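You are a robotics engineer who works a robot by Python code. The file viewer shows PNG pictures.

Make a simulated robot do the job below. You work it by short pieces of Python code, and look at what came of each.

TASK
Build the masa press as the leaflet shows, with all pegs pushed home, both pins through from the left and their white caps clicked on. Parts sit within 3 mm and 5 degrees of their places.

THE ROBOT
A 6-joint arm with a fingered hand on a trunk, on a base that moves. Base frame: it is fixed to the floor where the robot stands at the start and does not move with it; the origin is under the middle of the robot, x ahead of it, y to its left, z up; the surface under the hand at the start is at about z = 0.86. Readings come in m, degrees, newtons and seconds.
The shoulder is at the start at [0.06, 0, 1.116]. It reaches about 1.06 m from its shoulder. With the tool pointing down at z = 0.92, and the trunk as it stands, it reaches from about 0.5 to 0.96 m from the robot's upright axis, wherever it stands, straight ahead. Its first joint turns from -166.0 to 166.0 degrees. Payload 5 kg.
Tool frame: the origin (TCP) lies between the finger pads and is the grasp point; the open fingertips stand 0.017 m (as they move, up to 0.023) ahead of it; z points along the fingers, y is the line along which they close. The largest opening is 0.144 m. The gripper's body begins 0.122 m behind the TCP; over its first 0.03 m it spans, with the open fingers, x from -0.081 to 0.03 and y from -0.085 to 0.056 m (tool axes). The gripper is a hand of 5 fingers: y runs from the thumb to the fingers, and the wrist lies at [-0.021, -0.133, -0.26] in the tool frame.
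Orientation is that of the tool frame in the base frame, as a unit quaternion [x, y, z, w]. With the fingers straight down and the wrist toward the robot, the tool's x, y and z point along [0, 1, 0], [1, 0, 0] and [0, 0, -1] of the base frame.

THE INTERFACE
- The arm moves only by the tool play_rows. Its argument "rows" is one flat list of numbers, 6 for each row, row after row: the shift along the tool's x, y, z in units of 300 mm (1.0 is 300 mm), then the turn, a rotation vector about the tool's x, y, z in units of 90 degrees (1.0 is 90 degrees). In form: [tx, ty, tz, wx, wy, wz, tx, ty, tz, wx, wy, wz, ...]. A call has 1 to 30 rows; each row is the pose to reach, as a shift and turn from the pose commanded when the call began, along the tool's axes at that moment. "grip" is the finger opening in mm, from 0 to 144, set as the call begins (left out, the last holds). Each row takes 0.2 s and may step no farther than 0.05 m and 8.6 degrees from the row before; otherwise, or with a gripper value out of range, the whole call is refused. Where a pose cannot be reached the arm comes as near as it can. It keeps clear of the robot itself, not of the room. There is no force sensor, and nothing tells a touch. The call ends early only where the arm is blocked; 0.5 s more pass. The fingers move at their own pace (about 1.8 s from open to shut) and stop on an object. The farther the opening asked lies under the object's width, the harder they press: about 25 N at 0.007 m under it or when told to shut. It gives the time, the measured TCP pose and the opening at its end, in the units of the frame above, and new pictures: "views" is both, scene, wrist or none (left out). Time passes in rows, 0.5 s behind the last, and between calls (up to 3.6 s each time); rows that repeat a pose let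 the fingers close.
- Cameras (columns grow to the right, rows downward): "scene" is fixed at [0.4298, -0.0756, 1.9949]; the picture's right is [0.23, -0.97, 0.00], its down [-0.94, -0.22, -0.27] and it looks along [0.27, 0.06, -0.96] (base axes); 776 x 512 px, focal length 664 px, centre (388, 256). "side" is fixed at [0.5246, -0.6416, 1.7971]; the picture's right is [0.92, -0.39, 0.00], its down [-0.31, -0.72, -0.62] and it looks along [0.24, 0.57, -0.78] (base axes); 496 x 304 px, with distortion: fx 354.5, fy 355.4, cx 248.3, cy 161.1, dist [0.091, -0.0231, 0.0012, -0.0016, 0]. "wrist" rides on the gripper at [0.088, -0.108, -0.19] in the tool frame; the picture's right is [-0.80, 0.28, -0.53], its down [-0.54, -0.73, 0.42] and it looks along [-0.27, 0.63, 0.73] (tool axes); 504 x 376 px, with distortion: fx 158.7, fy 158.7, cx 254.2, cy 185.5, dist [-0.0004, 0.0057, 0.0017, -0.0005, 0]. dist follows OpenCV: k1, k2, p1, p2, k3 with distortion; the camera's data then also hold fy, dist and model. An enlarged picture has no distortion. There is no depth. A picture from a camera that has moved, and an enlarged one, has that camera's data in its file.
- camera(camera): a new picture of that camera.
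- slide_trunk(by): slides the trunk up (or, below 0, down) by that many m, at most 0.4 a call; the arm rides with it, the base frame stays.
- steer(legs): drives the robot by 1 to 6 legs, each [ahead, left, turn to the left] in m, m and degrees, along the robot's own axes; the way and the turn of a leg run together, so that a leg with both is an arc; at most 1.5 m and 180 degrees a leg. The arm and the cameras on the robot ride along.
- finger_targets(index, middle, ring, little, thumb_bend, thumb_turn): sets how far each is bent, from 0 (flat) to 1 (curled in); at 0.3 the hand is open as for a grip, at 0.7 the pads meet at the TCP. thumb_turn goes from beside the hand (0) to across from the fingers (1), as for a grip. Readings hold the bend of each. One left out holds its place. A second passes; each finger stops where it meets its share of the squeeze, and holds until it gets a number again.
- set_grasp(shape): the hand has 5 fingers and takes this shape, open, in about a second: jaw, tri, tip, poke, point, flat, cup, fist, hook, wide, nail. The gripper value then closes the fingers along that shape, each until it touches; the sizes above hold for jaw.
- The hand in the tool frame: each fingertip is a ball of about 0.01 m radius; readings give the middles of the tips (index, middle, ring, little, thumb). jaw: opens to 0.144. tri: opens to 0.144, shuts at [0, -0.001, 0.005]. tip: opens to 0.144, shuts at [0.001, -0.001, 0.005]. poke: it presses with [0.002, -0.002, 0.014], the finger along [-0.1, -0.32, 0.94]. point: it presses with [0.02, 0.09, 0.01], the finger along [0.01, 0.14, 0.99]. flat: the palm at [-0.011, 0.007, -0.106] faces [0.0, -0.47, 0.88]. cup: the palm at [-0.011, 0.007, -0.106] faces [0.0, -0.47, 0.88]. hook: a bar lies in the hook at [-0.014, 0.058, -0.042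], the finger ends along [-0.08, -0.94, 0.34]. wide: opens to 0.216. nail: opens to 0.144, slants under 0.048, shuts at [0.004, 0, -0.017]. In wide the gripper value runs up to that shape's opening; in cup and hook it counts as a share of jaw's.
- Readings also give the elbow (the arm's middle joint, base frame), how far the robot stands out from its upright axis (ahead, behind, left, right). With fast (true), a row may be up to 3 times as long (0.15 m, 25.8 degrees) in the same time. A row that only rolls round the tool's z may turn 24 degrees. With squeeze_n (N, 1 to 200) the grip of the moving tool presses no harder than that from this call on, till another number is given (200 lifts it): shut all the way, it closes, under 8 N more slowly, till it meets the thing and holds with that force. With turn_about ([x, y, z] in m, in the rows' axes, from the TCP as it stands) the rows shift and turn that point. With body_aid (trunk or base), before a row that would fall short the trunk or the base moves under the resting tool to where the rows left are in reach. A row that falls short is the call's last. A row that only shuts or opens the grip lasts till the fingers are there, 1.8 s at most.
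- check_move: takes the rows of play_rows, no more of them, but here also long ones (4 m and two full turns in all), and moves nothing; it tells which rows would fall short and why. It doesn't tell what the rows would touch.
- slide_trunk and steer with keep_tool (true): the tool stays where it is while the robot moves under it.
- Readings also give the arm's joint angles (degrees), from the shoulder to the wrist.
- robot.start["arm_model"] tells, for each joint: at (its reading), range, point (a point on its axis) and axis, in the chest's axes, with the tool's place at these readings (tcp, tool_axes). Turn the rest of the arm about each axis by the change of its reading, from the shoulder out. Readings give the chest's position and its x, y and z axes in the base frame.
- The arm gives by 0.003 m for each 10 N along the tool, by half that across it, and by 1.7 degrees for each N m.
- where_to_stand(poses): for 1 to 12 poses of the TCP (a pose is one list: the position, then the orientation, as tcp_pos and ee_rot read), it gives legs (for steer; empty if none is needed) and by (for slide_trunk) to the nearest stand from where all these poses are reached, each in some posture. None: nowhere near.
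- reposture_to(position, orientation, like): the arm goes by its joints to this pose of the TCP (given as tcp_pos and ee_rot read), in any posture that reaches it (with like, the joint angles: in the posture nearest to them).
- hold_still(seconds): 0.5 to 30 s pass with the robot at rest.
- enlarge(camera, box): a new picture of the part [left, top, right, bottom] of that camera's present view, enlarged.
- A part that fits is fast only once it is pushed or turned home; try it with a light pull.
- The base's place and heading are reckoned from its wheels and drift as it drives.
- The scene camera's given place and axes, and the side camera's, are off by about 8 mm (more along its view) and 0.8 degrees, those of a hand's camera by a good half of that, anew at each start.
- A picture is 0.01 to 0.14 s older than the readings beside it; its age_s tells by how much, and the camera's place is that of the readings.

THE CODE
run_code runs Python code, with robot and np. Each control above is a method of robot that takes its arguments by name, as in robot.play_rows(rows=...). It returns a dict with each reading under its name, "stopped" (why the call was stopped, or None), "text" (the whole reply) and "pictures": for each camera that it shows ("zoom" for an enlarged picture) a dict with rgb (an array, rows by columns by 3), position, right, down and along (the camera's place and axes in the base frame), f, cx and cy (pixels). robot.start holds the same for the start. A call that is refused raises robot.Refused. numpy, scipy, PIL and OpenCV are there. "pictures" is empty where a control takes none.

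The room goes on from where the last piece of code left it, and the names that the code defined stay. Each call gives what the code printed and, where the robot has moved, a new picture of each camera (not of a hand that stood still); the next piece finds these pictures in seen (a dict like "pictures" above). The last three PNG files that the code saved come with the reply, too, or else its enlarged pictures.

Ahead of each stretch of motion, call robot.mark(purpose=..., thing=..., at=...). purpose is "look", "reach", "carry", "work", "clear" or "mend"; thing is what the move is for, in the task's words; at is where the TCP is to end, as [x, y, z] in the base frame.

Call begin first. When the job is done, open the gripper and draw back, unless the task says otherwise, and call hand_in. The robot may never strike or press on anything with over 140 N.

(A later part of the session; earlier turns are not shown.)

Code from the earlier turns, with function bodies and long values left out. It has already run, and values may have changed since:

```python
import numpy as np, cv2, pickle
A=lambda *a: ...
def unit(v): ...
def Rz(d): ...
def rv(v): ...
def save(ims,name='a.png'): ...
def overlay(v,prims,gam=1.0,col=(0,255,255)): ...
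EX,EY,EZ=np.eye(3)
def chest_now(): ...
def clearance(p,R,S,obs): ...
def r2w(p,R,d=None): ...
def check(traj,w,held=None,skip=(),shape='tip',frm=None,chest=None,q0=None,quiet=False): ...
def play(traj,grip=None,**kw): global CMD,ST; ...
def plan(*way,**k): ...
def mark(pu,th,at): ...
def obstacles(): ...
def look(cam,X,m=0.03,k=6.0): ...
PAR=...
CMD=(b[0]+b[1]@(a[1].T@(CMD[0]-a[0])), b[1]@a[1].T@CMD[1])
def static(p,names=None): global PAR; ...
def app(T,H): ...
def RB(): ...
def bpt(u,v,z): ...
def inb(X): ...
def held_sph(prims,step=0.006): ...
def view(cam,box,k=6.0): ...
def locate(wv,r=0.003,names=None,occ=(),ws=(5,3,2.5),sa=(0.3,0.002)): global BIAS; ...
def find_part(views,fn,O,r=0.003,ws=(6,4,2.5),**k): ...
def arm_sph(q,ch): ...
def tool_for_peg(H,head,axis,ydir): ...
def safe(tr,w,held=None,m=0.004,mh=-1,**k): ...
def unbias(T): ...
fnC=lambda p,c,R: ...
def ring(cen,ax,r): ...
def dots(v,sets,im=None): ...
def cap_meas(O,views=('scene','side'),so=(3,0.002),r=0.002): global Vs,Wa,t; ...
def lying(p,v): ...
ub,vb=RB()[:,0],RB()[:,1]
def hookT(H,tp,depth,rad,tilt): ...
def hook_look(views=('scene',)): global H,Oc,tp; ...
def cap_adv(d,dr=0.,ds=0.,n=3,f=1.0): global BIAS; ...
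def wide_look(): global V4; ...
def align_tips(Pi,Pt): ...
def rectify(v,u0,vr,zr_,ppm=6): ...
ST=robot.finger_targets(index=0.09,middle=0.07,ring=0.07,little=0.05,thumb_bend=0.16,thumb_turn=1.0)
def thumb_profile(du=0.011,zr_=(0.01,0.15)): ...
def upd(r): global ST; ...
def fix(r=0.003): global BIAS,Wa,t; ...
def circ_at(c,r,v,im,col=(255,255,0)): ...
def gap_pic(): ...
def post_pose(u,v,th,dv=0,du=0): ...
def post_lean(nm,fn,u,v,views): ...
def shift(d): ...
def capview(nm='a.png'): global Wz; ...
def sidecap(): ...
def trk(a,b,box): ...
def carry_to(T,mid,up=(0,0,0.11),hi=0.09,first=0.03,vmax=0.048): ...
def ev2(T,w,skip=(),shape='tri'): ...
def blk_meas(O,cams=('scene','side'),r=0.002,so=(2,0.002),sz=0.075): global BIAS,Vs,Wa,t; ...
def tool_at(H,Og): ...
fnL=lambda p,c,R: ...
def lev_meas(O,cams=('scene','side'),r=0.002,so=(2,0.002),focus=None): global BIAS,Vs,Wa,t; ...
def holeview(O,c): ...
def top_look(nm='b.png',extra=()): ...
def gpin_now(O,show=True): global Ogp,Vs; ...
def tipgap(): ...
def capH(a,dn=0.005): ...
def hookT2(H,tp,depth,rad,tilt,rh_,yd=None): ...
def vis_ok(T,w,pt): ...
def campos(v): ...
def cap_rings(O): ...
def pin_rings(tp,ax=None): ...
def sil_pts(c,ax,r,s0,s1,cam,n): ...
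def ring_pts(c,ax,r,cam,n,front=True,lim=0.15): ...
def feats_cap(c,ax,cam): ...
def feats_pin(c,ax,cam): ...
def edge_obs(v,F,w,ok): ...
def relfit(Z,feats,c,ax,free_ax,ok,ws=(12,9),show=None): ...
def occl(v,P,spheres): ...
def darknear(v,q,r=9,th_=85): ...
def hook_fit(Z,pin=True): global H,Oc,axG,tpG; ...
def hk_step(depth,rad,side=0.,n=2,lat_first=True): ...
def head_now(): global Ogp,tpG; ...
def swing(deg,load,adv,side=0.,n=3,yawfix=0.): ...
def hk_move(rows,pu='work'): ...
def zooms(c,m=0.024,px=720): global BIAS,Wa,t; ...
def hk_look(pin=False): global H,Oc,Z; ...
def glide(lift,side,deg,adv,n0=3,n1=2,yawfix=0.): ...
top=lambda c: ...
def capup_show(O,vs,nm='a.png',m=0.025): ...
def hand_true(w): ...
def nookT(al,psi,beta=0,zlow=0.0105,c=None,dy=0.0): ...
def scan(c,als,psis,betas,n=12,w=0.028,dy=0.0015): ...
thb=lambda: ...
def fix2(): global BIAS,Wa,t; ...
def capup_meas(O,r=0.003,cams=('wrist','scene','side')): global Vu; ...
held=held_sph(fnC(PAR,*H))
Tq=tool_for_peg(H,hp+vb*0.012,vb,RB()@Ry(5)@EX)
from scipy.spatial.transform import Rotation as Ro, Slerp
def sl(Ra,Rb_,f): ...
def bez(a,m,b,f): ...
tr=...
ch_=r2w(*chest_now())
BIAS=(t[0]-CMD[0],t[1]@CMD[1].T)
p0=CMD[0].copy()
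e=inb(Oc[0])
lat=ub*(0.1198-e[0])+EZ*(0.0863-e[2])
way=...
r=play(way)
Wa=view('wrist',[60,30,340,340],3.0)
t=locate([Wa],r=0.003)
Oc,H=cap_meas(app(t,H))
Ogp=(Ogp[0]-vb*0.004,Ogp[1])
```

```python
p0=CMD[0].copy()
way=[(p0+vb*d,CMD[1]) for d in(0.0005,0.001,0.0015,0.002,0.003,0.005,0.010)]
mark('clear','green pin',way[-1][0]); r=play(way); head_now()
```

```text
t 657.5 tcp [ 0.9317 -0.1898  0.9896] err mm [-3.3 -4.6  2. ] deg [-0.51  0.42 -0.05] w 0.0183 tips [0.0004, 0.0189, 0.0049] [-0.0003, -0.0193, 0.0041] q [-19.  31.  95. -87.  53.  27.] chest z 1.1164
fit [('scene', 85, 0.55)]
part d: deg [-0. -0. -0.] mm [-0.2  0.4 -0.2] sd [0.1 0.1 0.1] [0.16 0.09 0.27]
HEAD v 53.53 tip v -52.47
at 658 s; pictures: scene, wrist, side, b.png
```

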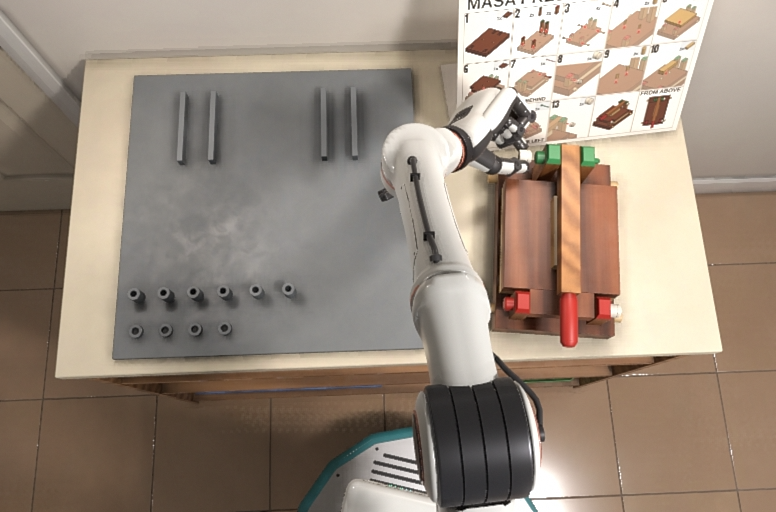

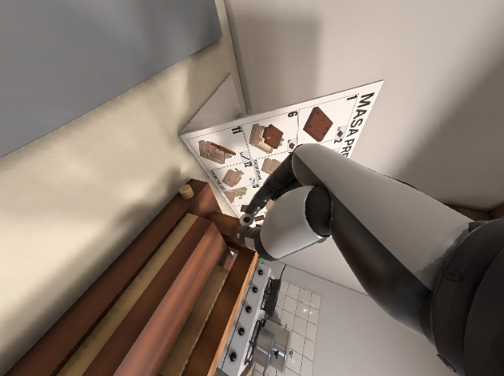

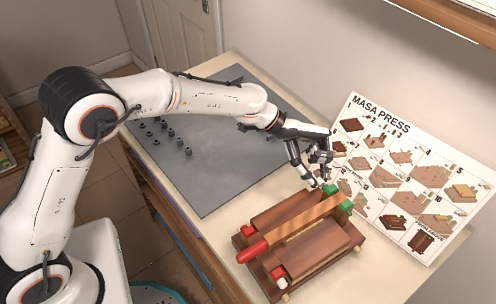

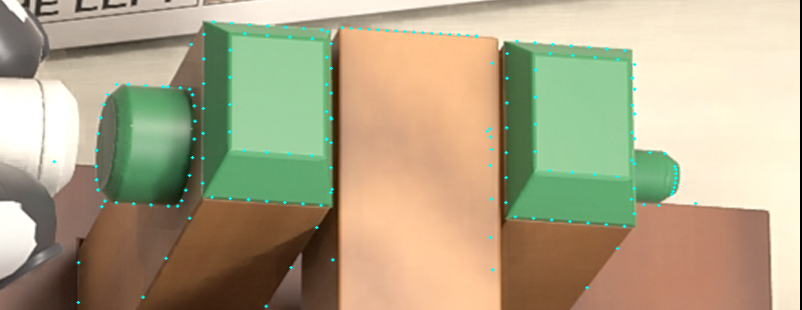

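```python
Wa=view('wrist',[60,30,340,340],3.0); t=locate([Wa],r=0.003); BIAS=(t[0]-CMD[0],t[1]@CMD[1].T); print(BIAS[0]*1e3)
Rb=RB()@Rz(6); c0=A(0.89,0.05,PAR['mz']+0.011)
Tl=unbias(tool_for_peg(H,c0-Rb[:,1]*0.010+EZ*0.007,Rb[:,1],Rb[:,0]))
a=CMD[0]+vb*0.02+EZ*0.002; b=Tl[0]+EZ*0.03
way=[(a,CMD[1])]+[(bez(a,(a+b)/2+EZ*0.03,b,f),sl(CMD[1],Tl[1],f)) for f in(0.25,0.5,0.75,1)]+[Tl]
tr=plan(*way,vmax=0.042,wmax=7,blend=0.02); held=held_sph(fnC(PAR,*H))
r=check(tr,0.019,held); assert not r[1]
print(min(min(clearance(np.zeros(3),np.eye(3),arm_sph(q,ch_),obstacles()).values()) for q in r[0]))
mark('mend','white cap',tr[-1][0]); r=play(tr); upd(ST)
Wa=view('wrist',[60,30,340,340],3.0); t=locate([Wa],r=0.005); Oc,H=cap_meas(app(t,H)); BIAS=(t[0]-CMD[0],t[1]@CMD[1].T); print(Oc[0]+Oc[1][:,2]*0.01-c0,Rb.T@Oc[1][:,2],BIAS[0]*1000)
```

```text
fit [('wrist', 229, 0.35)]
v1218 adj deg [-0.21  0.04  0.11] mm [1.7 1.3 1.3] | tool-cmd mm [-1.5 -3.2  3.2] deg [-0.72  0.46  0.06]
[-1.5162 -3.2142  3.2185]
rows 11 | hand [('mat', 6, 10), ('table', 16, 10), ('pinG', 20, 0), ('dpB', 31, 0)] | held [('mat', 4, 10), ('pinG', 7, 0), ('table', 14, 10), ('postGL', 21, 0)] | ik bad [] | q end [-42.  49.  82. -93.  67.  42.] max dq [4. 3. 2. 1. 2. 2.] min|q5| 53.0
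0.13351849228703253
t 660.1 tcp [0.8881 0.058  0.89  ] err mm [-1.8 -3.9 -0.1] deg [-0.78  0.06 -0.26] w 0.0183 tips [0.0004, 0.0189, 0.0049] [-0.0003, -0.0193, 0.0041] q [-42.  49.  83. -93.  68.  42.] chest z 1.1167
bend [0.65, 1.0, 1.0, 1.0, 0.65, 1.0] w 0.0183 stopped None
tips tool [[0.4, 18.9, 4.9], [-12.3, -4.7, -83.3], [-36.3, -5.6, -93.3], [-51.8, -7.7, -100.3], [-0.3, -19.3, 4.1]]
tips board [[134.3, 329.3, -9.9], [105.6, 384.6, 58.0], [105.4, 376.1, 82.6], [103.8, 371.0, 98.8], [96.3, 326.0, -8.9]] sep 38.2
fit [('wrist', 224, 0.44)]
v1219 adj deg [-0.13 -0.13 -0.02] mm [ 0.3 -1.2 -2.8] | tool-cmd mm [-1.2 -4.4  0.4] deg [-0.86  0.33  0.04]
fit [('wrist', 224, 0.45), ('wrist', 1, 1.33)]
v1220 adj deg [-0.02 -0.05 -0.02] mm [ 0.5 -0.9 -0.2] | tool-cmd mm [-0.7 -5.2  0.3] deg [-0.88  0.28  0.02]
coarse [-0.7  2.  -0. ]
fit [('wrist', 248, 0.39), ('wrist', 23, 0.34), ('scene', 34, 0.38), ('side', 55, 0.3)]
v1220 adj deg [-0.04  0.07 -0.24] mm [ 0.3  2.  -0. ] | tool-cmd mm [-0.8 -2.4  0.4] deg [-0.9  0.4 -0.2]
part d: deg [-0.52 -0.14 -0.29] mm [0.8 0.2 0.1] sd [0.91 2.9  0.56] [0.16 0.11 0.19]
in tool [-8.6 -0.5 17.3] [ 0.6689 -0.0124 -0.7433] a 138.0 tips [[19.3, 3.9, 14.9], [-17.1, -7.8, 15.5]]
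[0.0005 0.001  0.0043] [ 0.0055  0.9999 -0.0122] [-0.8398 -2.3681  0.4136]
at 660 s; pictures: scene, wrist, side, a.png
```

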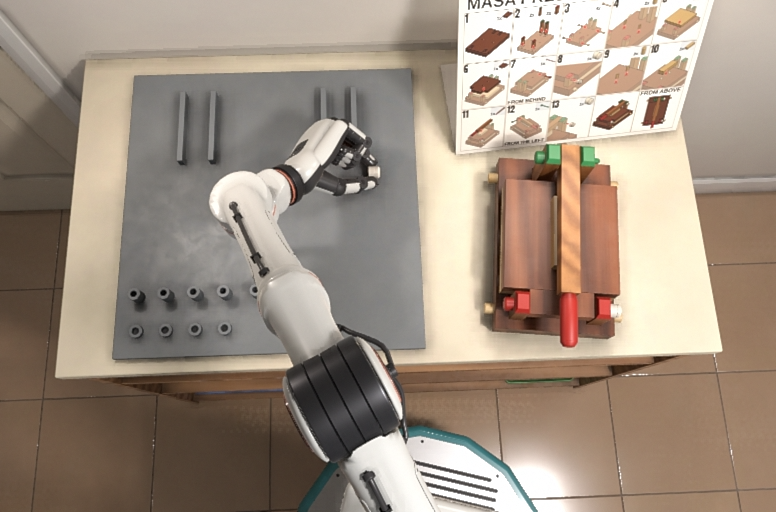

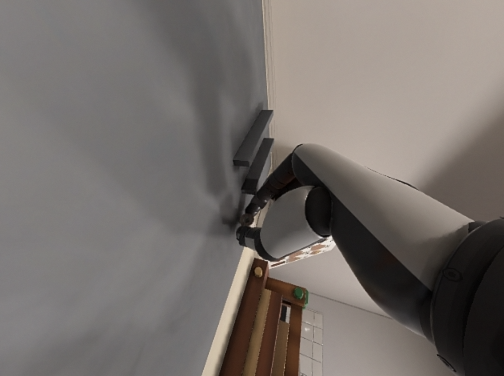

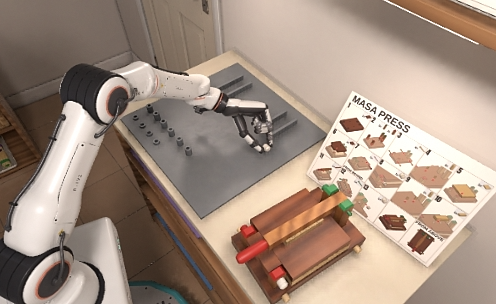

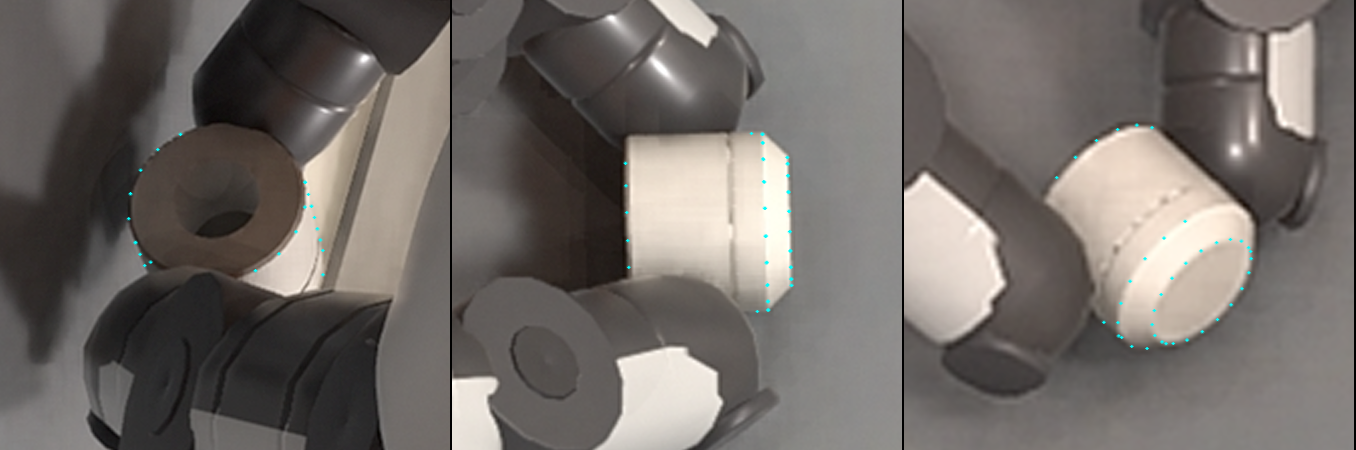

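```python
p0=CMD[0].copy(); way=[(p0-EZ*d,CMD[1]) for d in(0.0025,0.004,0.0046)]
mark('mend','white cap',way[-1][0]); r=play(way)
r=play([CMD]*2,grip=0,squeeze_n=1.5)
r=play([CMD]*2,grip=29,squeeze_n=6); upd(ST)
Oc=(Oc[0]-EZ*0.0043,Oc[1])
def side_meas(O,cams=('scene','side'),r=0.003):
    Vs=[look(k,O[0]+O[1][:,2]*0.01,0.04,k=6) for k in cams]
    O=find_part(Vs,fnC,O,r=r,ws=(6,4,3,2.5),so=(3,0.002),piv=O[0]+O[1][:,2]*0.01)
    print('centre',(Rb.T@(O[0]+O[1][:,2]*0.01-c0)*1e3).round(1),'axis',np.degrees(Rb.T@O[1][:,2]).round(1))
    save([overlay(v.around(O[0]+O[1][:,2]*0.01,0.035,450),fnC(PAR,*O),0.8) for v in Vs],'a.png'); return O
Oc=side_meas(Oc)
```

```text
t 661.0 tcp [0.8881 0.0567 0.8882] err mm [-1.8 -5.2  2.7] deg [-0.56 -0.24 -0.2 ] w 0.0182 tips [0.0003, 0.0166, 0.0054] [-0.0003, -0.0193, 0.0041] q [-42.  49.  83. -93.  67.  42.] chest z 1.1168
t 661.8 tcp [0.8878 0.0566 0.8882] err mm [-2.1 -5.3  2.7] deg [-0.38 -0.25 -0.28] w 0.0203 tips [0.0011, 0.0176, 0.005] [0.0005, -0.0215, 0.0045] q [-42.  49.  83. -93.  67.  43.] chest z 1.1167
t 663.0 tcp [0.8872 0.0564 0.8864] err mm [-2.7 -5.5  0.9] deg [-0.5  -0.16 -0.23] w 0.0275 tips [-0.0002, 0.0221, 0.0053] [-0.0014, -0.0246, 0.0039] q [-42.  49.  83. -93.  67.  43.] chest z 1.1166
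bend [0.63, 0.97, 0.99, 1.0, 0.63, 1.0] w 0.0275 stopped None
tips tool [[-0.2, 22.1, 5.3], [-11.8, -4.5, -76.1], [-36.1, -8.0, -87.8], [-52.7, -10.0, -95.1], [-1.4, -24.6, 3.9]]
tips board [[138.4, 329.5, -17.1], [107.2, 380.5, 45.3], [104.3, 373.0, 71.3], [102.8, 367.4, 88.6], [91.8, 325.7, -15.3]] sep 46.7
coarse [-3.  3.  0.]
fit [('scene', 61, 0.57), ('side', 66, 0.27)]
part d: deg [-2.17 -0.55  3.91] mm [ 0.3  0.5 -0.2] sd [0.97 2.87 0.43] [0.13 0.08 0.27]
centre [-1.2  4.8 -0.4] axis [-3.6 57.1 -2.9]
at 663 s; pictures: scene, wrist, side, a.png
```

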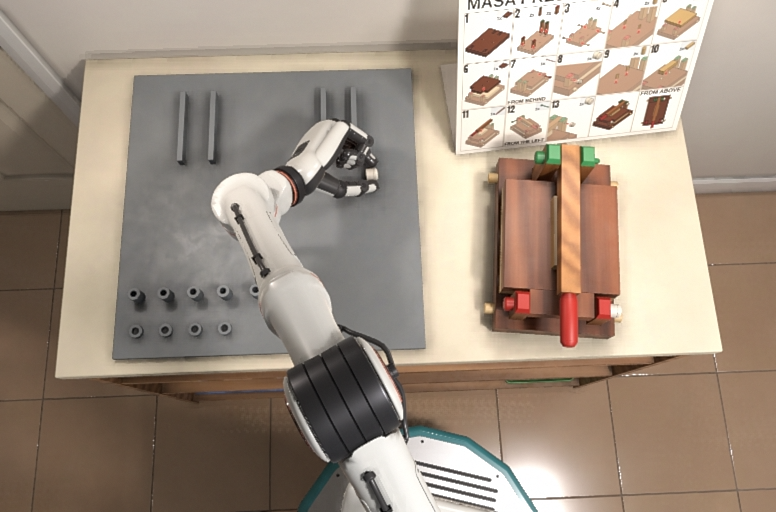

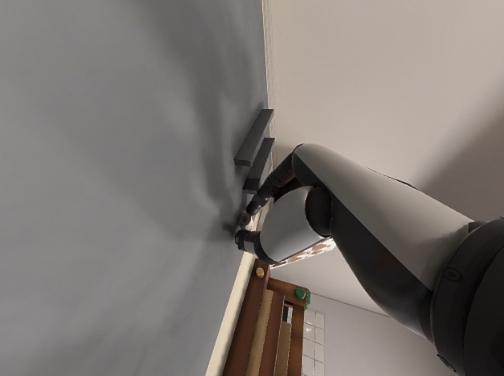

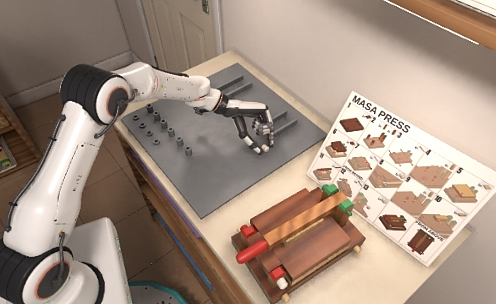

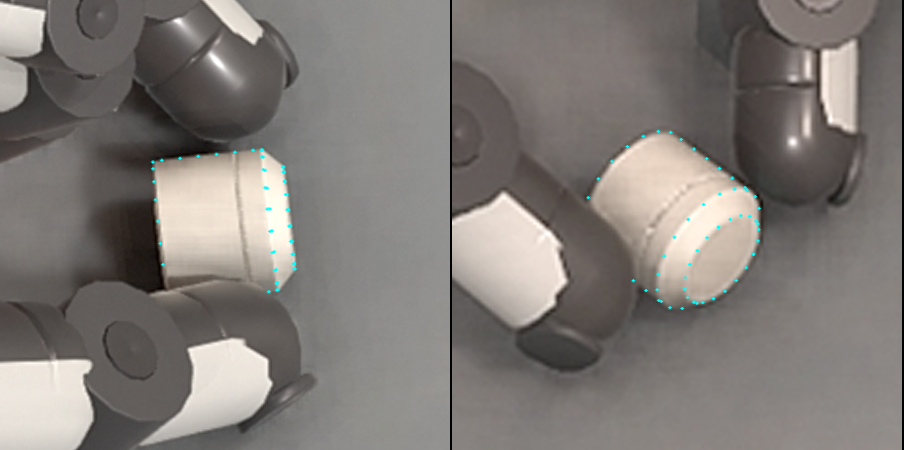

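```python
p0=CMD[0].copy(); way=[(p0+EZ*d,CMD[1]) for d in(0.002,0.005,0.009,0.013)]
mark('mend','white cap',way[-1][0]); r=play(way,grip=34); upd(ST)
Oc=side_meas(Oc,r=0.004)
```

```text
t 664.3 tcp [0.8881 0.0582 0.8987] err mm [-1.8 -3.7  0.2] deg [-0.78  0.39 -0.12] w 0.0347 tips [0.0004, 0.0282, 0.0062] [0.0, -0.0295, 0.0037] q [-42.  48.  83. -93.  68.  41.] chest z 1.1166
bend [0.59, 0.93, 0.95, 0.96, 0.6, 1.0] w 0.0347 stopped None
tips tool [[0.4, 28.2, 6.2], [-12.1, -5.4, -68.1], [-35.0, -10.1, -78.2], [-52.4, -11.4, -88.1], [0.0, -29.5, 3.7]]
tips board [[144.5, 329.8, -5.2], [106.9, 374.3, 53.2], [102.8, 366.4, 77.1], [101.9, 362.2, 96.7], [86.8, 326.4, -3.2]] sep 57.8
fit [('scene', 60, 0.61), ('side', 65, 0.23)]
part d: deg [0.19 0.07 0.14] mm [ 0.6 -0.   0.1] sd [1.06 2.84 0.45] [0.14 0.08 0.25]
centre [-1.3  4.8 -0.3] axis [-3.7 57.1 -2.7]
at 664 s; pictures: scene, wrist, side, a.png
```

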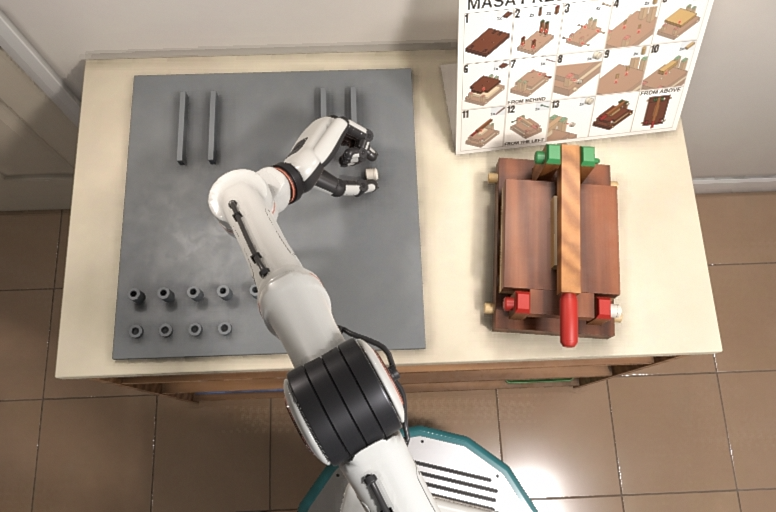

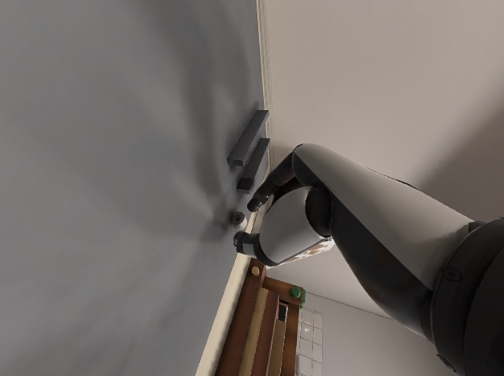

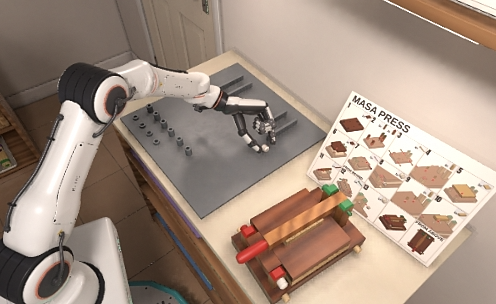

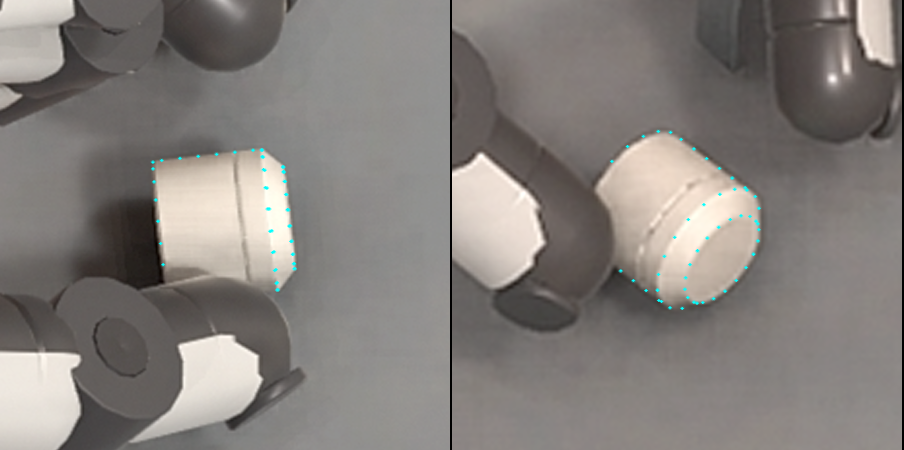

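```python
def sideT(O,al=45,s=0.005,hz=0.0148):
    ax=unit(O[1][:,2]*A(1,1,0)); c=O[0]+O[1][:,2]*0.01; c=A(c[0],c[1],PAR['mz']+hz)+ax*(s-0.01)
    z=ax*np.sin(np.radians(al))-EZ*np.cos(np.radians(al)); y=np.cross(ax,EZ); R=np.stack([np.cross(y,z),y,z],1)
    return c-z*0.0047+y*0.0006,R
Tg=sideT(Oc); BIAS=(A(-0.001,-0.0035,0.001),BIAS[1]); Tu=unbias(Tg); a=CMD[0].copy(); b=Tu[0]+EZ*0.014
way=[(a+(b-a)*f+EZ*0.018*np.sin(np.pi*f),rv(Rb[:,1]*np.radians(10*np.sin(np.pi*f)**2))@sl(CMD[1],Tu[1],f)) for f in np.linspace(0,1,17)[1:]]
r=check(way,0.034); print(np.round(r[0][::2]))
for T in way[::2]+[Tu]:
    Tt=(T[0]+BIAS[0],BIAS[1]@T[1]); S=hand_true(0.034); P=Tt[0]+S[:,:3]@Tt[1].T; cc=Oc[0]+Oc[1][:,2]*0.01; print('%.1f'%((np.linalg.norm(P-cc,axis=1)-S[:,3]-0.011).min()*1e3),end=' ')
print(min(min(clearance(np.zeros(3),np.eye(3),arm_sph(q,ch_),obstacles()).values()) for q in r[0]))
```

```text
rows 16 | hand [('mat', 14, 15), ('table', 23, 15), ('leaflet', 32, 15)] | held [] | ik bad [] | q end [ -3.  44.  93.  72.  53. -81.] max dq [ 3.  3.  2. 16.  7. 14.] min|q5| 32.0
[[-42.  48.  83. -93.  68.  41.]
 [-38.  42.  86. -80.  55.  42.]
 [-33.  38.  86. -61.  45.  32.]
 [-27.  37.  85. -38.  41.  16.]
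 [-22.  36.  85. -16.  38.  -0.]
 [-17.  36.  88.  10.  34. -18.]
 [-12.  36.  92.  41.  33. -45.]
 [ -7.  39.  94.  64.  41. -70.]
 [ -3.  44.  93.  72.  53. -81.]]
9.8 13.8 15.0 15.5 15.8 15.6 14.5 12.3 6.0 0.044736921133088775
at 664 s; pictures: none, as the robot has not moved
```

```python
mark('mend','white cap',way[-1][0]); r=play(way); upd(ST)
Wa=view('wrist',[20,30,340,376],3.0); t=locate([Wa],r=0.005); Oc,H_=cap_meas(Oc,r=0.003); BIAS=(t[0]-CMD[0],t[1]@CMD[1].T); print(BIAS[0]*1e3,'centre',(Rb.T@(Oc[0]+Oc[1][:,2]*0.01-c0)*1e3).round(1),'axis',np.degrees(Rb.T@Oc[1][:,2]).round(1))
```

```text
t 668.0 tcp [0.8895 0.0459 0.9013] err mm [-2.3 -4.2  0. ] deg [-0.43  0.26 -0.17] w 0.0356 tips [0.0001, 0.0271, 0.0043] [0.0, -0.0295, 0.0037] q [ -3.  44.  93.  71.  53. -80.] chest z 1.1153
bend [0.6, 0.93, 0.95, 0.96, 0.6, 1.0] w 0.0356 stopped None
tips tool [[0.1, 27.1, 4.3], [-11.8, -6.1, -67.5], [-35.0, -10.1, -78.2], [-51.7, -12.4, -88.0], [0.0, -29.5, 3.7]]
tips board [[141.9, 326.3, -0.4], [119.2, 262.3, 41.9], [119.3, 238.0, 33.1], [120.2, 219.2, 28.2], [86.2, 316.2, -0.1]] sep 56.6
fit [('wrist', 86, 0.41)]
v1228 adj deg [ 0.39 -0.02  0.04] mm [ 0.5  0.5 -2.2] | tool-cmd mm [-0.5 -3.  -1.2] deg [-0.5   0.38 -0.17]
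fit [('wrist', 36, 0.1), ('wrist', 0, None)]
v1229 adj deg [ 0.13 -0.14  0.23] mm [-1. -0.  0.] | tool-cmd mm [-1.5 -3.  -1.2] deg [-0.38  0.24  0.06]
coarse [-2.5 -0.5  1.5]
fit [('wrist', 76, 0.21), ('wrist', 39, 0.44), ('scene', 53, 0.38), ('side', 0, None)]
v1229 adj deg [0.02 0.23 0.25] mm [1.2 0.1 0.3] | tool-cmd mm [ 0.7 -2.9 -0.9] deg [-0.49  0.61  0.08]
part d: deg [-0.71 -0.14  0.52] mm [ 2.1  0.4 -0.5] sd [1.04 2.82 0.41] [0.38 0.13 0.85]
in tool [-13.9  -2.8  11.4] [ 0.6572 -0.0041  0.7537] a 41.1 tips [[32.9, -6.3, 3.8], [-21.3, -22.4, 3.5]]
[ 0.7229 -2.8613 -0.9006] centre [-1.7  4.8  0.7] axis [-4.3 57.  -3.5]
at 668 s; pictures: scene, wrist, side, a.png
```

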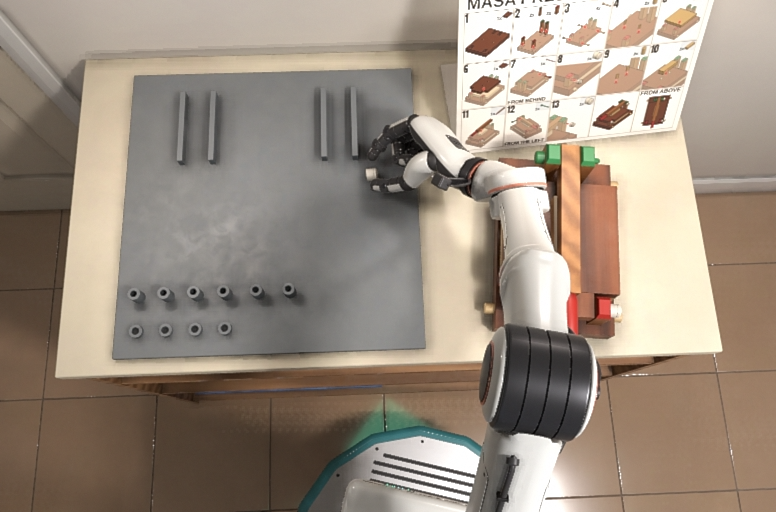

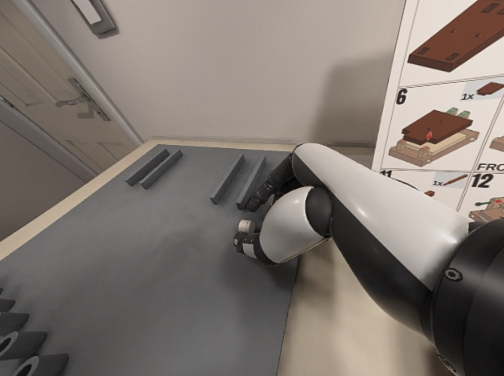

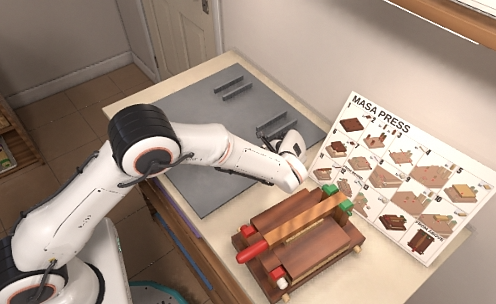

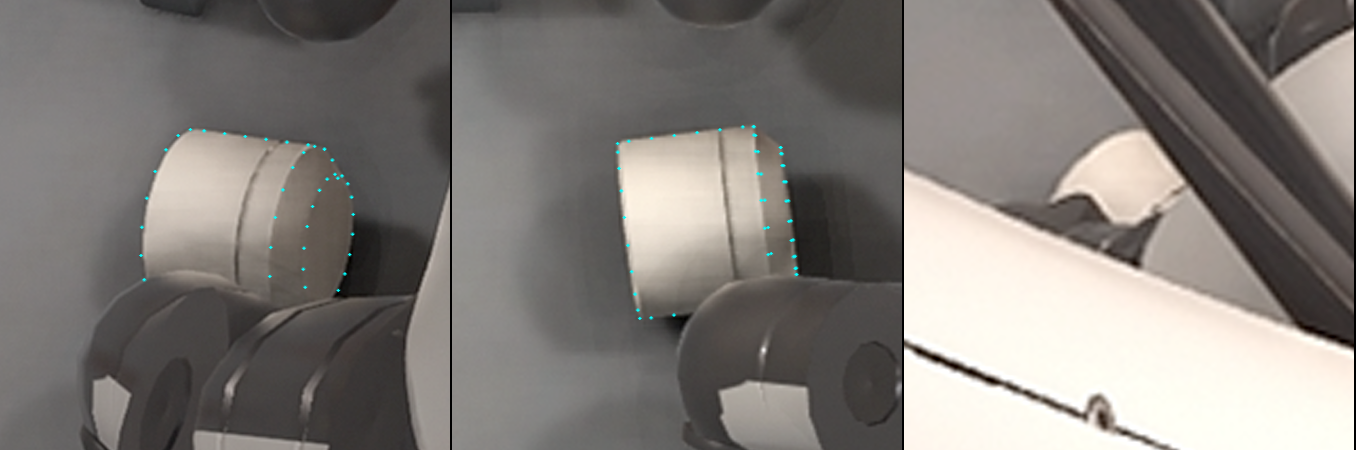

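```python
p0=CMD[0].copy(); y_=CMD[1][:,1]; d=-EZ*0.0105-y_*0.0032
way=[(p0+d*f,CMD[1]) for f in(0.45,0.8,1)]
mark('mend','white cap',way[-1][0]); r=play(way,grip=30); upd(ST)
Oc0=Oc
Wa=view('wrist',[0,130,300,376],3.0); t=locate([Wa],r=0.003); print((t[0]-CMD[0])*1e3)
Vs=[look(k,Oc[0]+Oc[1][:,2]*0.01,0.05,k=6) for k in('wrist','scene')]
def ballsets(t,v):
    o=[]
    for i,dy in((0,-0.002),(4,0.0012)):
        c=t[0]+t[1]@(A(ST['fingertips'][i])+A(0,dy,0.0033)); o.append((ring(c,unit(c-v.pos) if hasattr(v,'pos') else EZ,0.0085),(255,0,0)))
    return o
print([a for a in dir(Vs[1]) if not a.startswith('_')])
cc=Oc[0]+Oc[1][:,2]*0.01
save([dots(v.around(cc,0.045,640),ballsets(t,v),overlay(v.around(cc,0.045,640),fnC(PAR,*Oc)+static(PAR),0.7)) for v in Vs],'a.png')
```

```text
t 669.1 tcp [0.8874 0.0438 0.8894] err mm [-1.4 -5.2 -1.3] deg [-0.51  0.32 -0.13] w 0.0326 tips [0.0007, 0.0215, 0.0038] [0.0008, -0.0212, 0.0026] q [ -3.  45.  94.  72.  53. -82.] chest z 1.1153
bend [0.64, 0.95, 0.97, 0.98, 0.62, 1.0] w 0.0326 stopped None
tips tool [[0.7, 21.5, 3.8], [-11.8, -4.4, -71.7], [-35.3, -9.5, -82.0], [-50.8, -11.0, -90.6], [0.8, -21.2, 2.6]]
tips board [[134.9, 325.3, -12.1], [120.4, 259.2, 32.0], [119.5, 234.8, 22.5], [121.0, 217.8, 17.5], [93.0, 317.1, -11.1]] sep 42.7
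fit [('wrist', 122, 0.37)]
v1233 adj deg [ 0.19 -0.36 -0.24] mm [-1.9 -0.6 -2.1] | tool-cmd mm [-1.2 -3.5 -3. ] deg [-0.29  0.24 -0.16]
[-1.1964 -3.4974 -3.0444]
['R0', 'around', 'cam', 'chest', 'cmd', 'crop', 'cx', 'cy', 'f', 'masks', 'name', 'onplane', 'onz', 'p0', 'pose', 'proj', 'q', 'ray', 'read', 'rgb', 'tool']
at 669 s; pictures: scene, wrist, side, a.png
```

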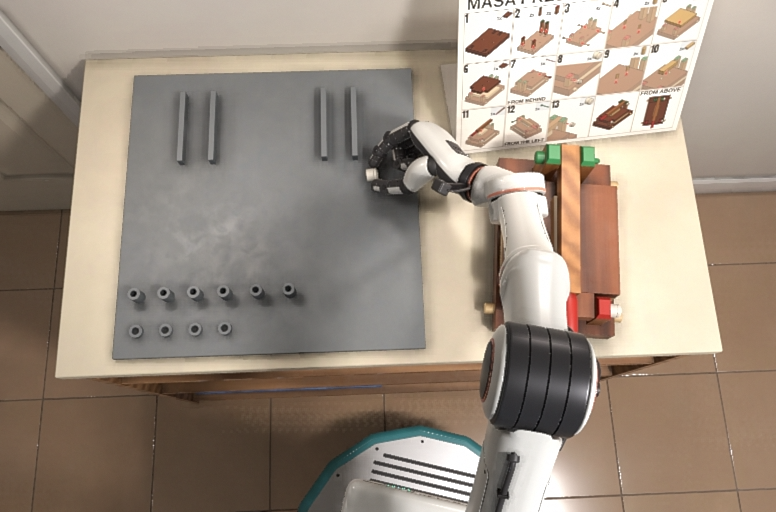

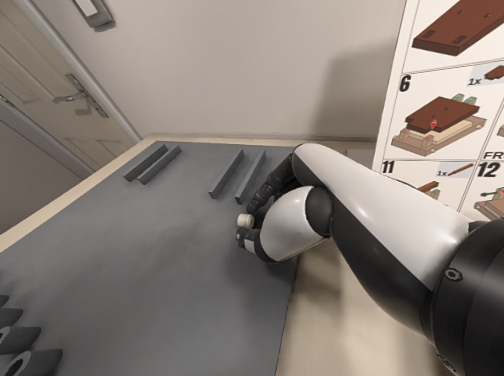

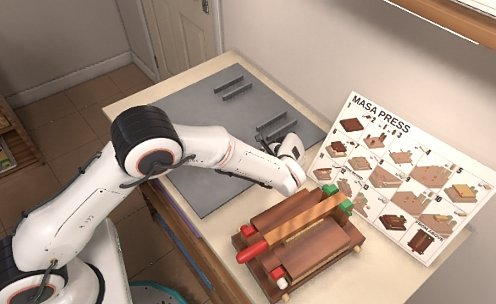

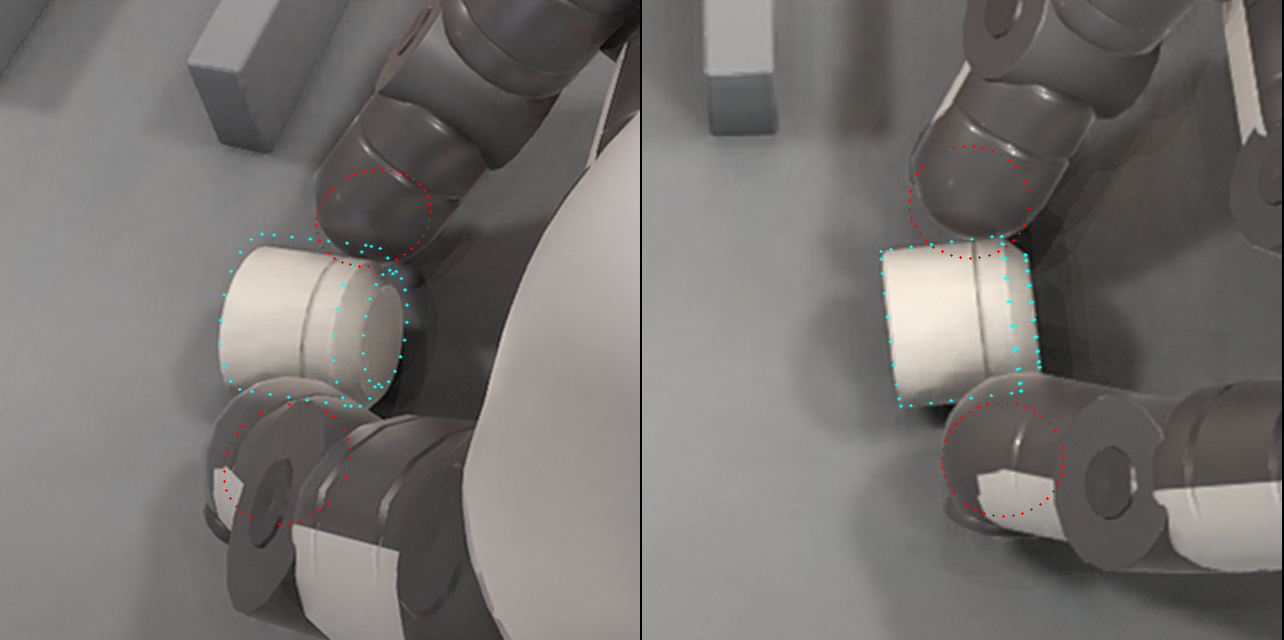

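```python
r=robot.hold_still(seconds=0.5); upd(r); print(A(r['tcp_pos'])-CMD[0])
Vs=[look(k,cc,0.04,k=6) for k in('wrist','scene','side')]
save([(255*(v.around(cc,0.035,640).rgb/255.)**0.65).astype(np.uint8) for v in Vs],'a.png')
```

```text
bend [0.61, 0.93, 0.95, 0.96, 0.62, 1.0] w 0.0286 stopped None
tips tool [[0.0, 25.8, 6.2], [-12.0, -5.9, -68.0], [-34.8, -9.4, -78.8], [-51.8, -12.2, -88.3], [0.8, -25.7, 4.1]]
tips board [[137.0, 326.8, -16.2], [116.0, 261.0, 27.0], [116.6, 237.0, 18.3], [117.0, 218.1, 12.8], [86.4, 317.2, -14.5]] sep 51.5
[-0.0003 -0.0043 -0.0012]
at 670 s; pictures: scene, wrist, side, a.png
```

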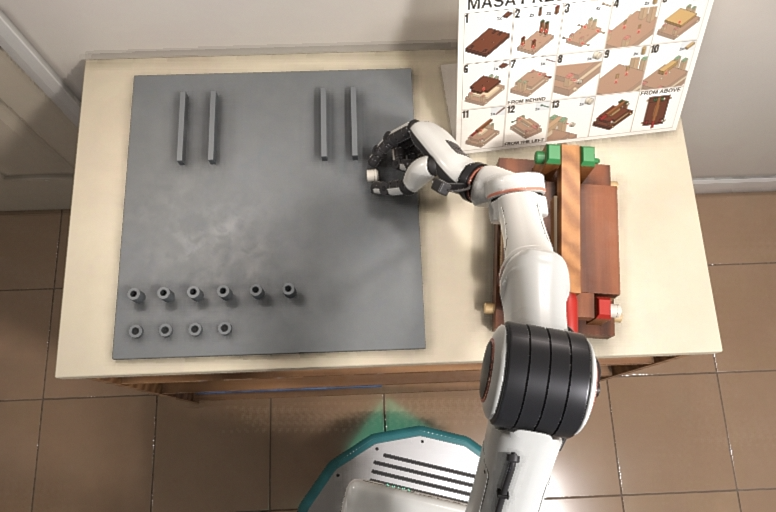

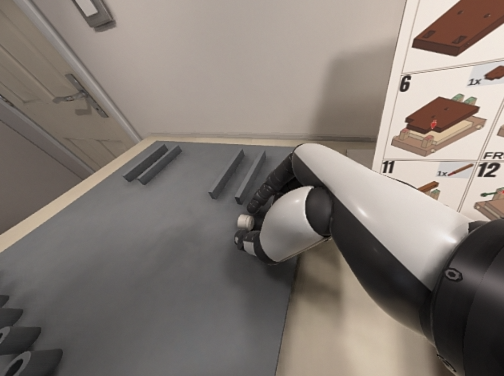

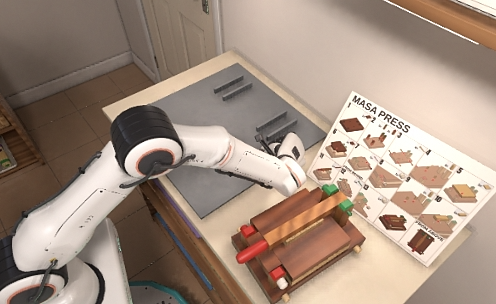

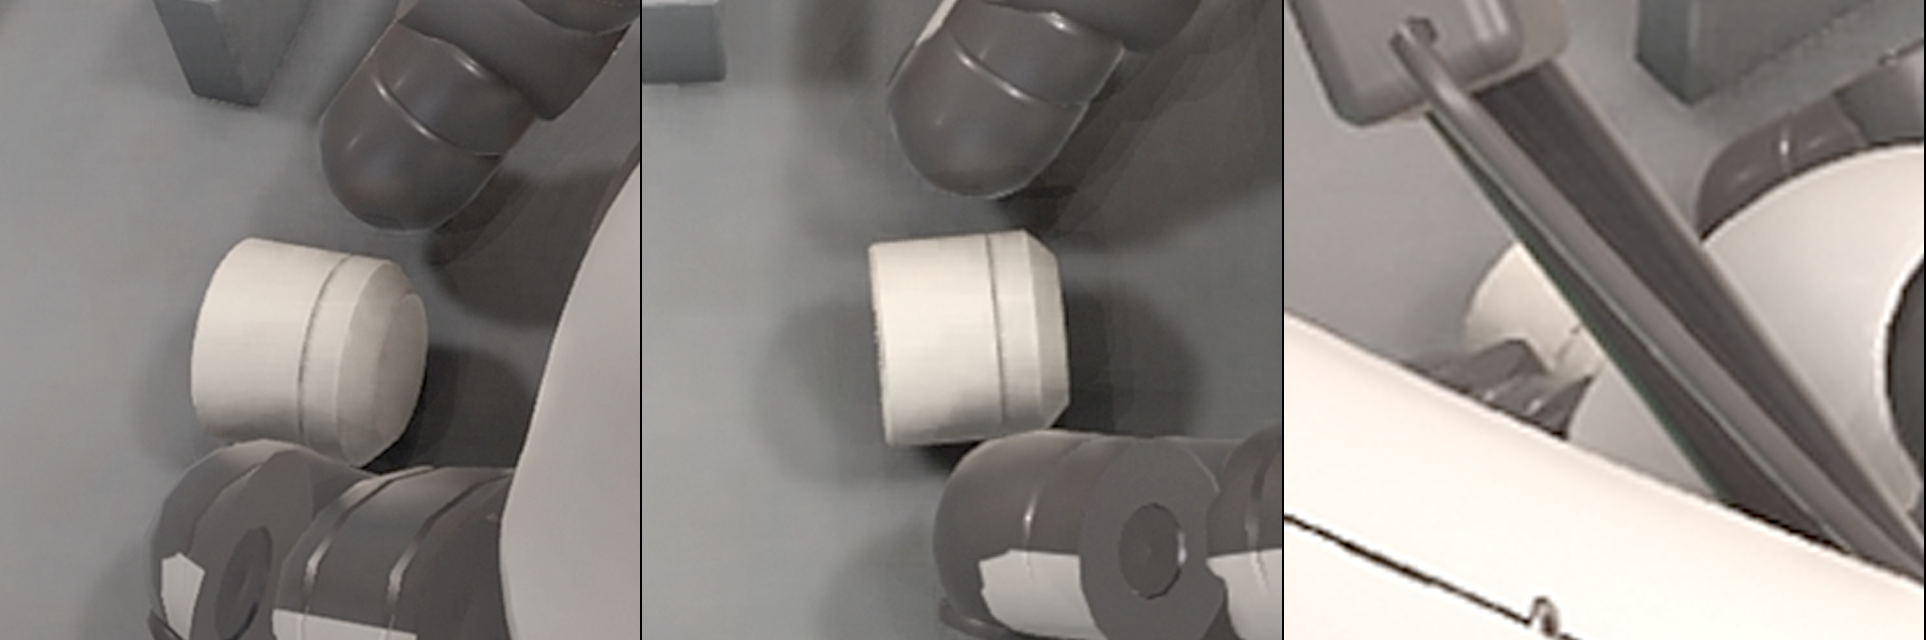

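```python
T1=shift(EZ*0.0006); mark('mend','white cap',T1[0]); r=play([T1],grip=0,squeeze_n=7); r=play([T1]); upd(ST)
T2=shift(EZ*0.02); mark('carry','white cap',T2[0]); p0=CMD[0].copy(); r=play([(p0+EZ*d,CMD[1]) for d in(0.005,0.012,0.02)]); upd(ST)
Wa=view('wrist',[0,130,300,376],3.0); t=locate([Wa],r=0.003); Oc,H=cap_meas((Oc[0]+EZ*0.02,Oc[1]),r=0.004)
```

```text
t 670.8 tcp [0.8875 0.044  0.8911] err mm [-1.3 -5.  -0.2] deg [-0.51  0.32 -0.13] w 0.0139 tips [0.001, 0.0148, 0.0059] [0.0001, -0.0201, 0.0043] q [ -3.  44.  94.  72.  53. -82.] chest z 1.1153
t 671.5 tcp [0.8875 0.0439 0.8913] err mm [-1.3 -5.1 -0. ] deg [-0.51  0.32 -0.13] w 0.0125 tips [0.001, 0.0148, 0.0059] [0.0001, -0.0201, 0.0043] q [ -3.  44.  94.  72.  53. -82.] chest z 1.1153
bend [0.66, 0.98, 1.0, 1.0, 0.65, 1.0] w 0.0125 stopped None
tips tool [[1.0, 14.8, 5.9], [-12.5, -3.9, -79.5], [-34.3, -8.8, -90.3], [-50.4, -9.5, -98.3], [0.1, -20.1, 4.3]]
tips board [[126.1, 325.5, -14.8], [119.3, 252.9, 35.3], [118.5, 229.4, 27.3], [120.7, 212.5, 21.4], [92.0, 317.8, -14.5]] sep 34.9
t 672.5 tcp [0.8863 0.0445 0.9114] err mm [-2.5 -4.5  0.1] deg [-0.57  0.24 -0.16] w 0.0112 tips [0.001, 0.0148, 0.0059] [0.0002, -0.0188, 0.0038] q [ -3.  42.  94.  70.  53. -80.] chest z 1.1152
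bend [0.65, 1.0, 1.0, 1.0, 0.66, 1.0] w 0.0112 stopped None
tips tool [[1.0, 14.8, 5.9], [-12.2, -2.5, -83.0], [-35.4, -5.8, -93.2], [-53.4, -8.1, -100.1], [0.2, -18.8, 3.8]]
tips board [[126.1, 325.5, 5.2], [121.1, 250.8, 58.0], [121.9, 227.1, 48.6], [122.7, 209.4, 40.5], [93.3, 317.7, 5.9]] sep 33.7
fit [('wrist', 179, 0.34)]
v1239 adj deg [-0.07 -0.09 -0.1 ] mm [-0.2 -0.4  1.1] | tool-cmd mm [-1.4 -3.9 -1.9] deg [-0.36  0.16 -0.26]
fit [('wrist', 41, 0.25), ('wrist', 0, None)]
v1240 adj deg [0.06 0.18 0.32] mm [ 1.4  0.8 -0.7] | tool-cmd mm [-0.1 -3.1 -2.6] deg [-0.3   0.34  0.05]
coarse [-3.3 -2.7 -1.3]
fit [('wrist', 65, 0.22), ('wrist', 19, 0.26), ('scene', 31, 0.52), ('side', 1, 2.06)]
v1240 adj deg [0.03 0.25 0.4 ] mm [ 2.   0.9 -0.4] | tool-cmd mm [ 0.5 -3.  -2.3] deg [-0.34  0.41  0.14]
part d: deg [ 0.01 -0.08  1.13] mm [ 0.7  0.3 -0.7] sd [1.12 2.81 0.61] [0.3  0.13 0.61]
in tool [-8.2 -2.5  3.8] [ 0.6559 -0.0228  0.7545] a 41.0 tips [[18.4, -0.6, 7.2], [-13.7, -10.6, 5.9]]
at 673 s; pictures: scene, wrist, side, a.png
```

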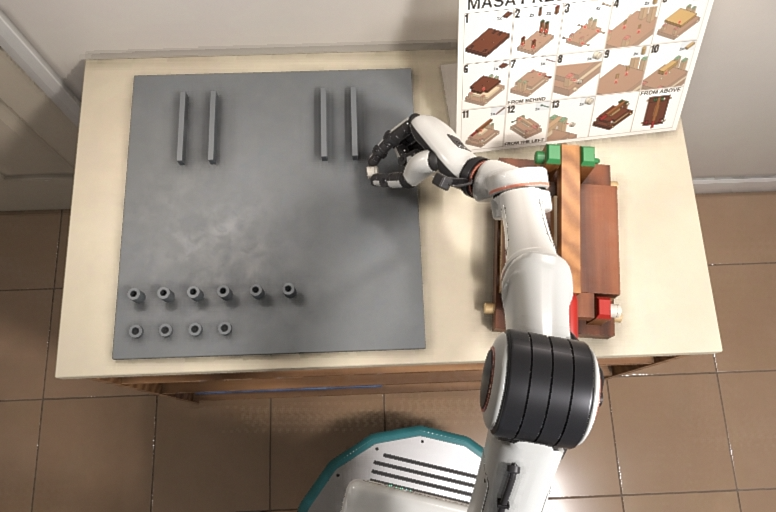

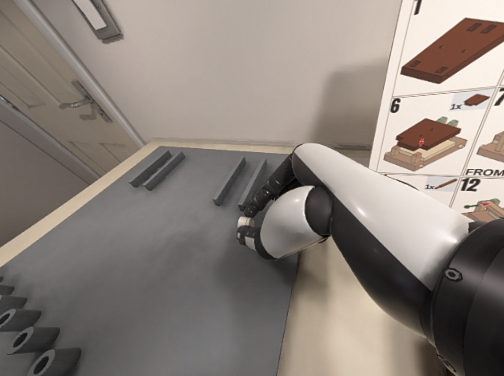

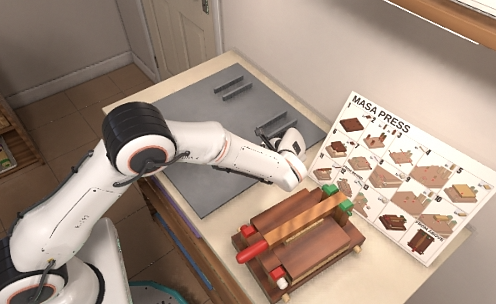

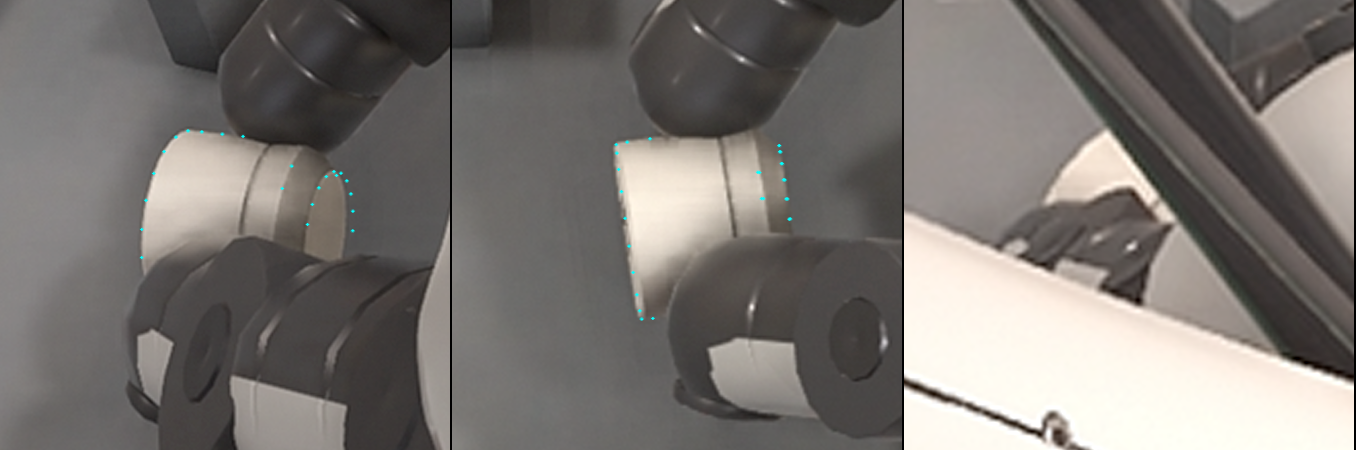

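```python
p0=CMD[0].copy(); way=[(p0-EZ*d,CMD[1]) for d in(0.008,0.015,0.019,0.0203)]
mark('mend','white cap',way[-1][0]-EZ*0.006); r=play(way)
r=play([CMD],grip=0,squeeze_n=1.5)
r=play([CMD]*2,grip=30,squeeze_n=7); upd(ST)
p0=CMD[0].copy(); r=play([(p0-EZ*d,CMD[1]) for d in(0.003,0.006)]); upd(ST)
Vs=[look(k,cc,0.04,k=6) for k in('wrist','scene','side')]
save([(255*(v.around(cc,0.035,640).rgb/255.)**0.65).astype(np.uint8) for v in Vs],'a.png')
```

```text
t 673.7 tcp [0.8861 0.0446 0.891 ] err mm [-2.7 -4.4 -0. ] deg [-0.51  0.32 -0.13] w 0.0107 tips [0.001, 0.0148, 0.0059] [0.001, -0.0201, 0.0039] q [ -3.  44.  94.  72.  53. -82.] chest z 1.1153
t 674.3 tcp [0.8861 0.0444 0.8907] err mm [-2.7 -4.6 -0.3] deg [-0.51  0.32 -0.13] w 0.0134 tips [0.001, 0.0162, 0.0062] [0.001, -0.0201, 0.0039] q [ -3.  44.  94.  72.  53. -82.] chest z 1.1152
t 676.0 tcp [0.8861 0.0444 0.8905] err mm [-2.7 -4.6 -0.5] deg [-0.51  0.32 -0.13] w 0.031 tips [-0.0001, 0.0259, 0.0059] [-0.0004, -0.0257, 0.0041] q [ -3.  44.  94.  72.  53. -82.] chest z 1.1153
bend [0.61, 0.94, 0.96, 0.97, 0.62, 1.0] w 0.031 stopped None
tips tool [[-0.1, 25.9, 5.9], [-11.8, -4.2, -68.1], [-35.6, -11.5, -80.4], [-51.9, -11.2, -89.3], [-0.4, -25.7, 4.1]]
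tips board [[138.3, 326.9, -15.3], [119.1, 261.5, 28.0], [116.4, 235.2, 19.6], [119.8, 217.8, 14.2], [87.8, 316.4, -14.5]] sep 51.6
t 676.7 tcp [0.8869 0.0441 0.8873] err mm [-1.9 -4.9  2.3] deg [-0.5   0.44  0.02] w 0.0311 tips [-0.0007, 0.0268, 0.0047] [0.0012, -0.0264, 0.0041] q [ -3.  45.  94.  72.  53. -82.] chest z 1.1153
bend [0.61, 0.93, 0.95, 0.96, 0.62, 1.0] w 0.0311 stopped None
tips tool [[-0.7, 26.8, 4.7], [-11.7, -5.1, -67.4], [-35.3, -9.8, -78.2], [-51.8, -11.2, -88.4], [1.2, -26.4, 4.1]]
tips board [[139.4, 325.8, -20.9], [118.1, 261.9, 21.6], [117.7, 237.2, 12.3], [119.6, 218.5, 7.6], [86.9, 317.4, -19.4]] sep 53.2
at 677 s; pictures: scene, wrist, side, a.png
```

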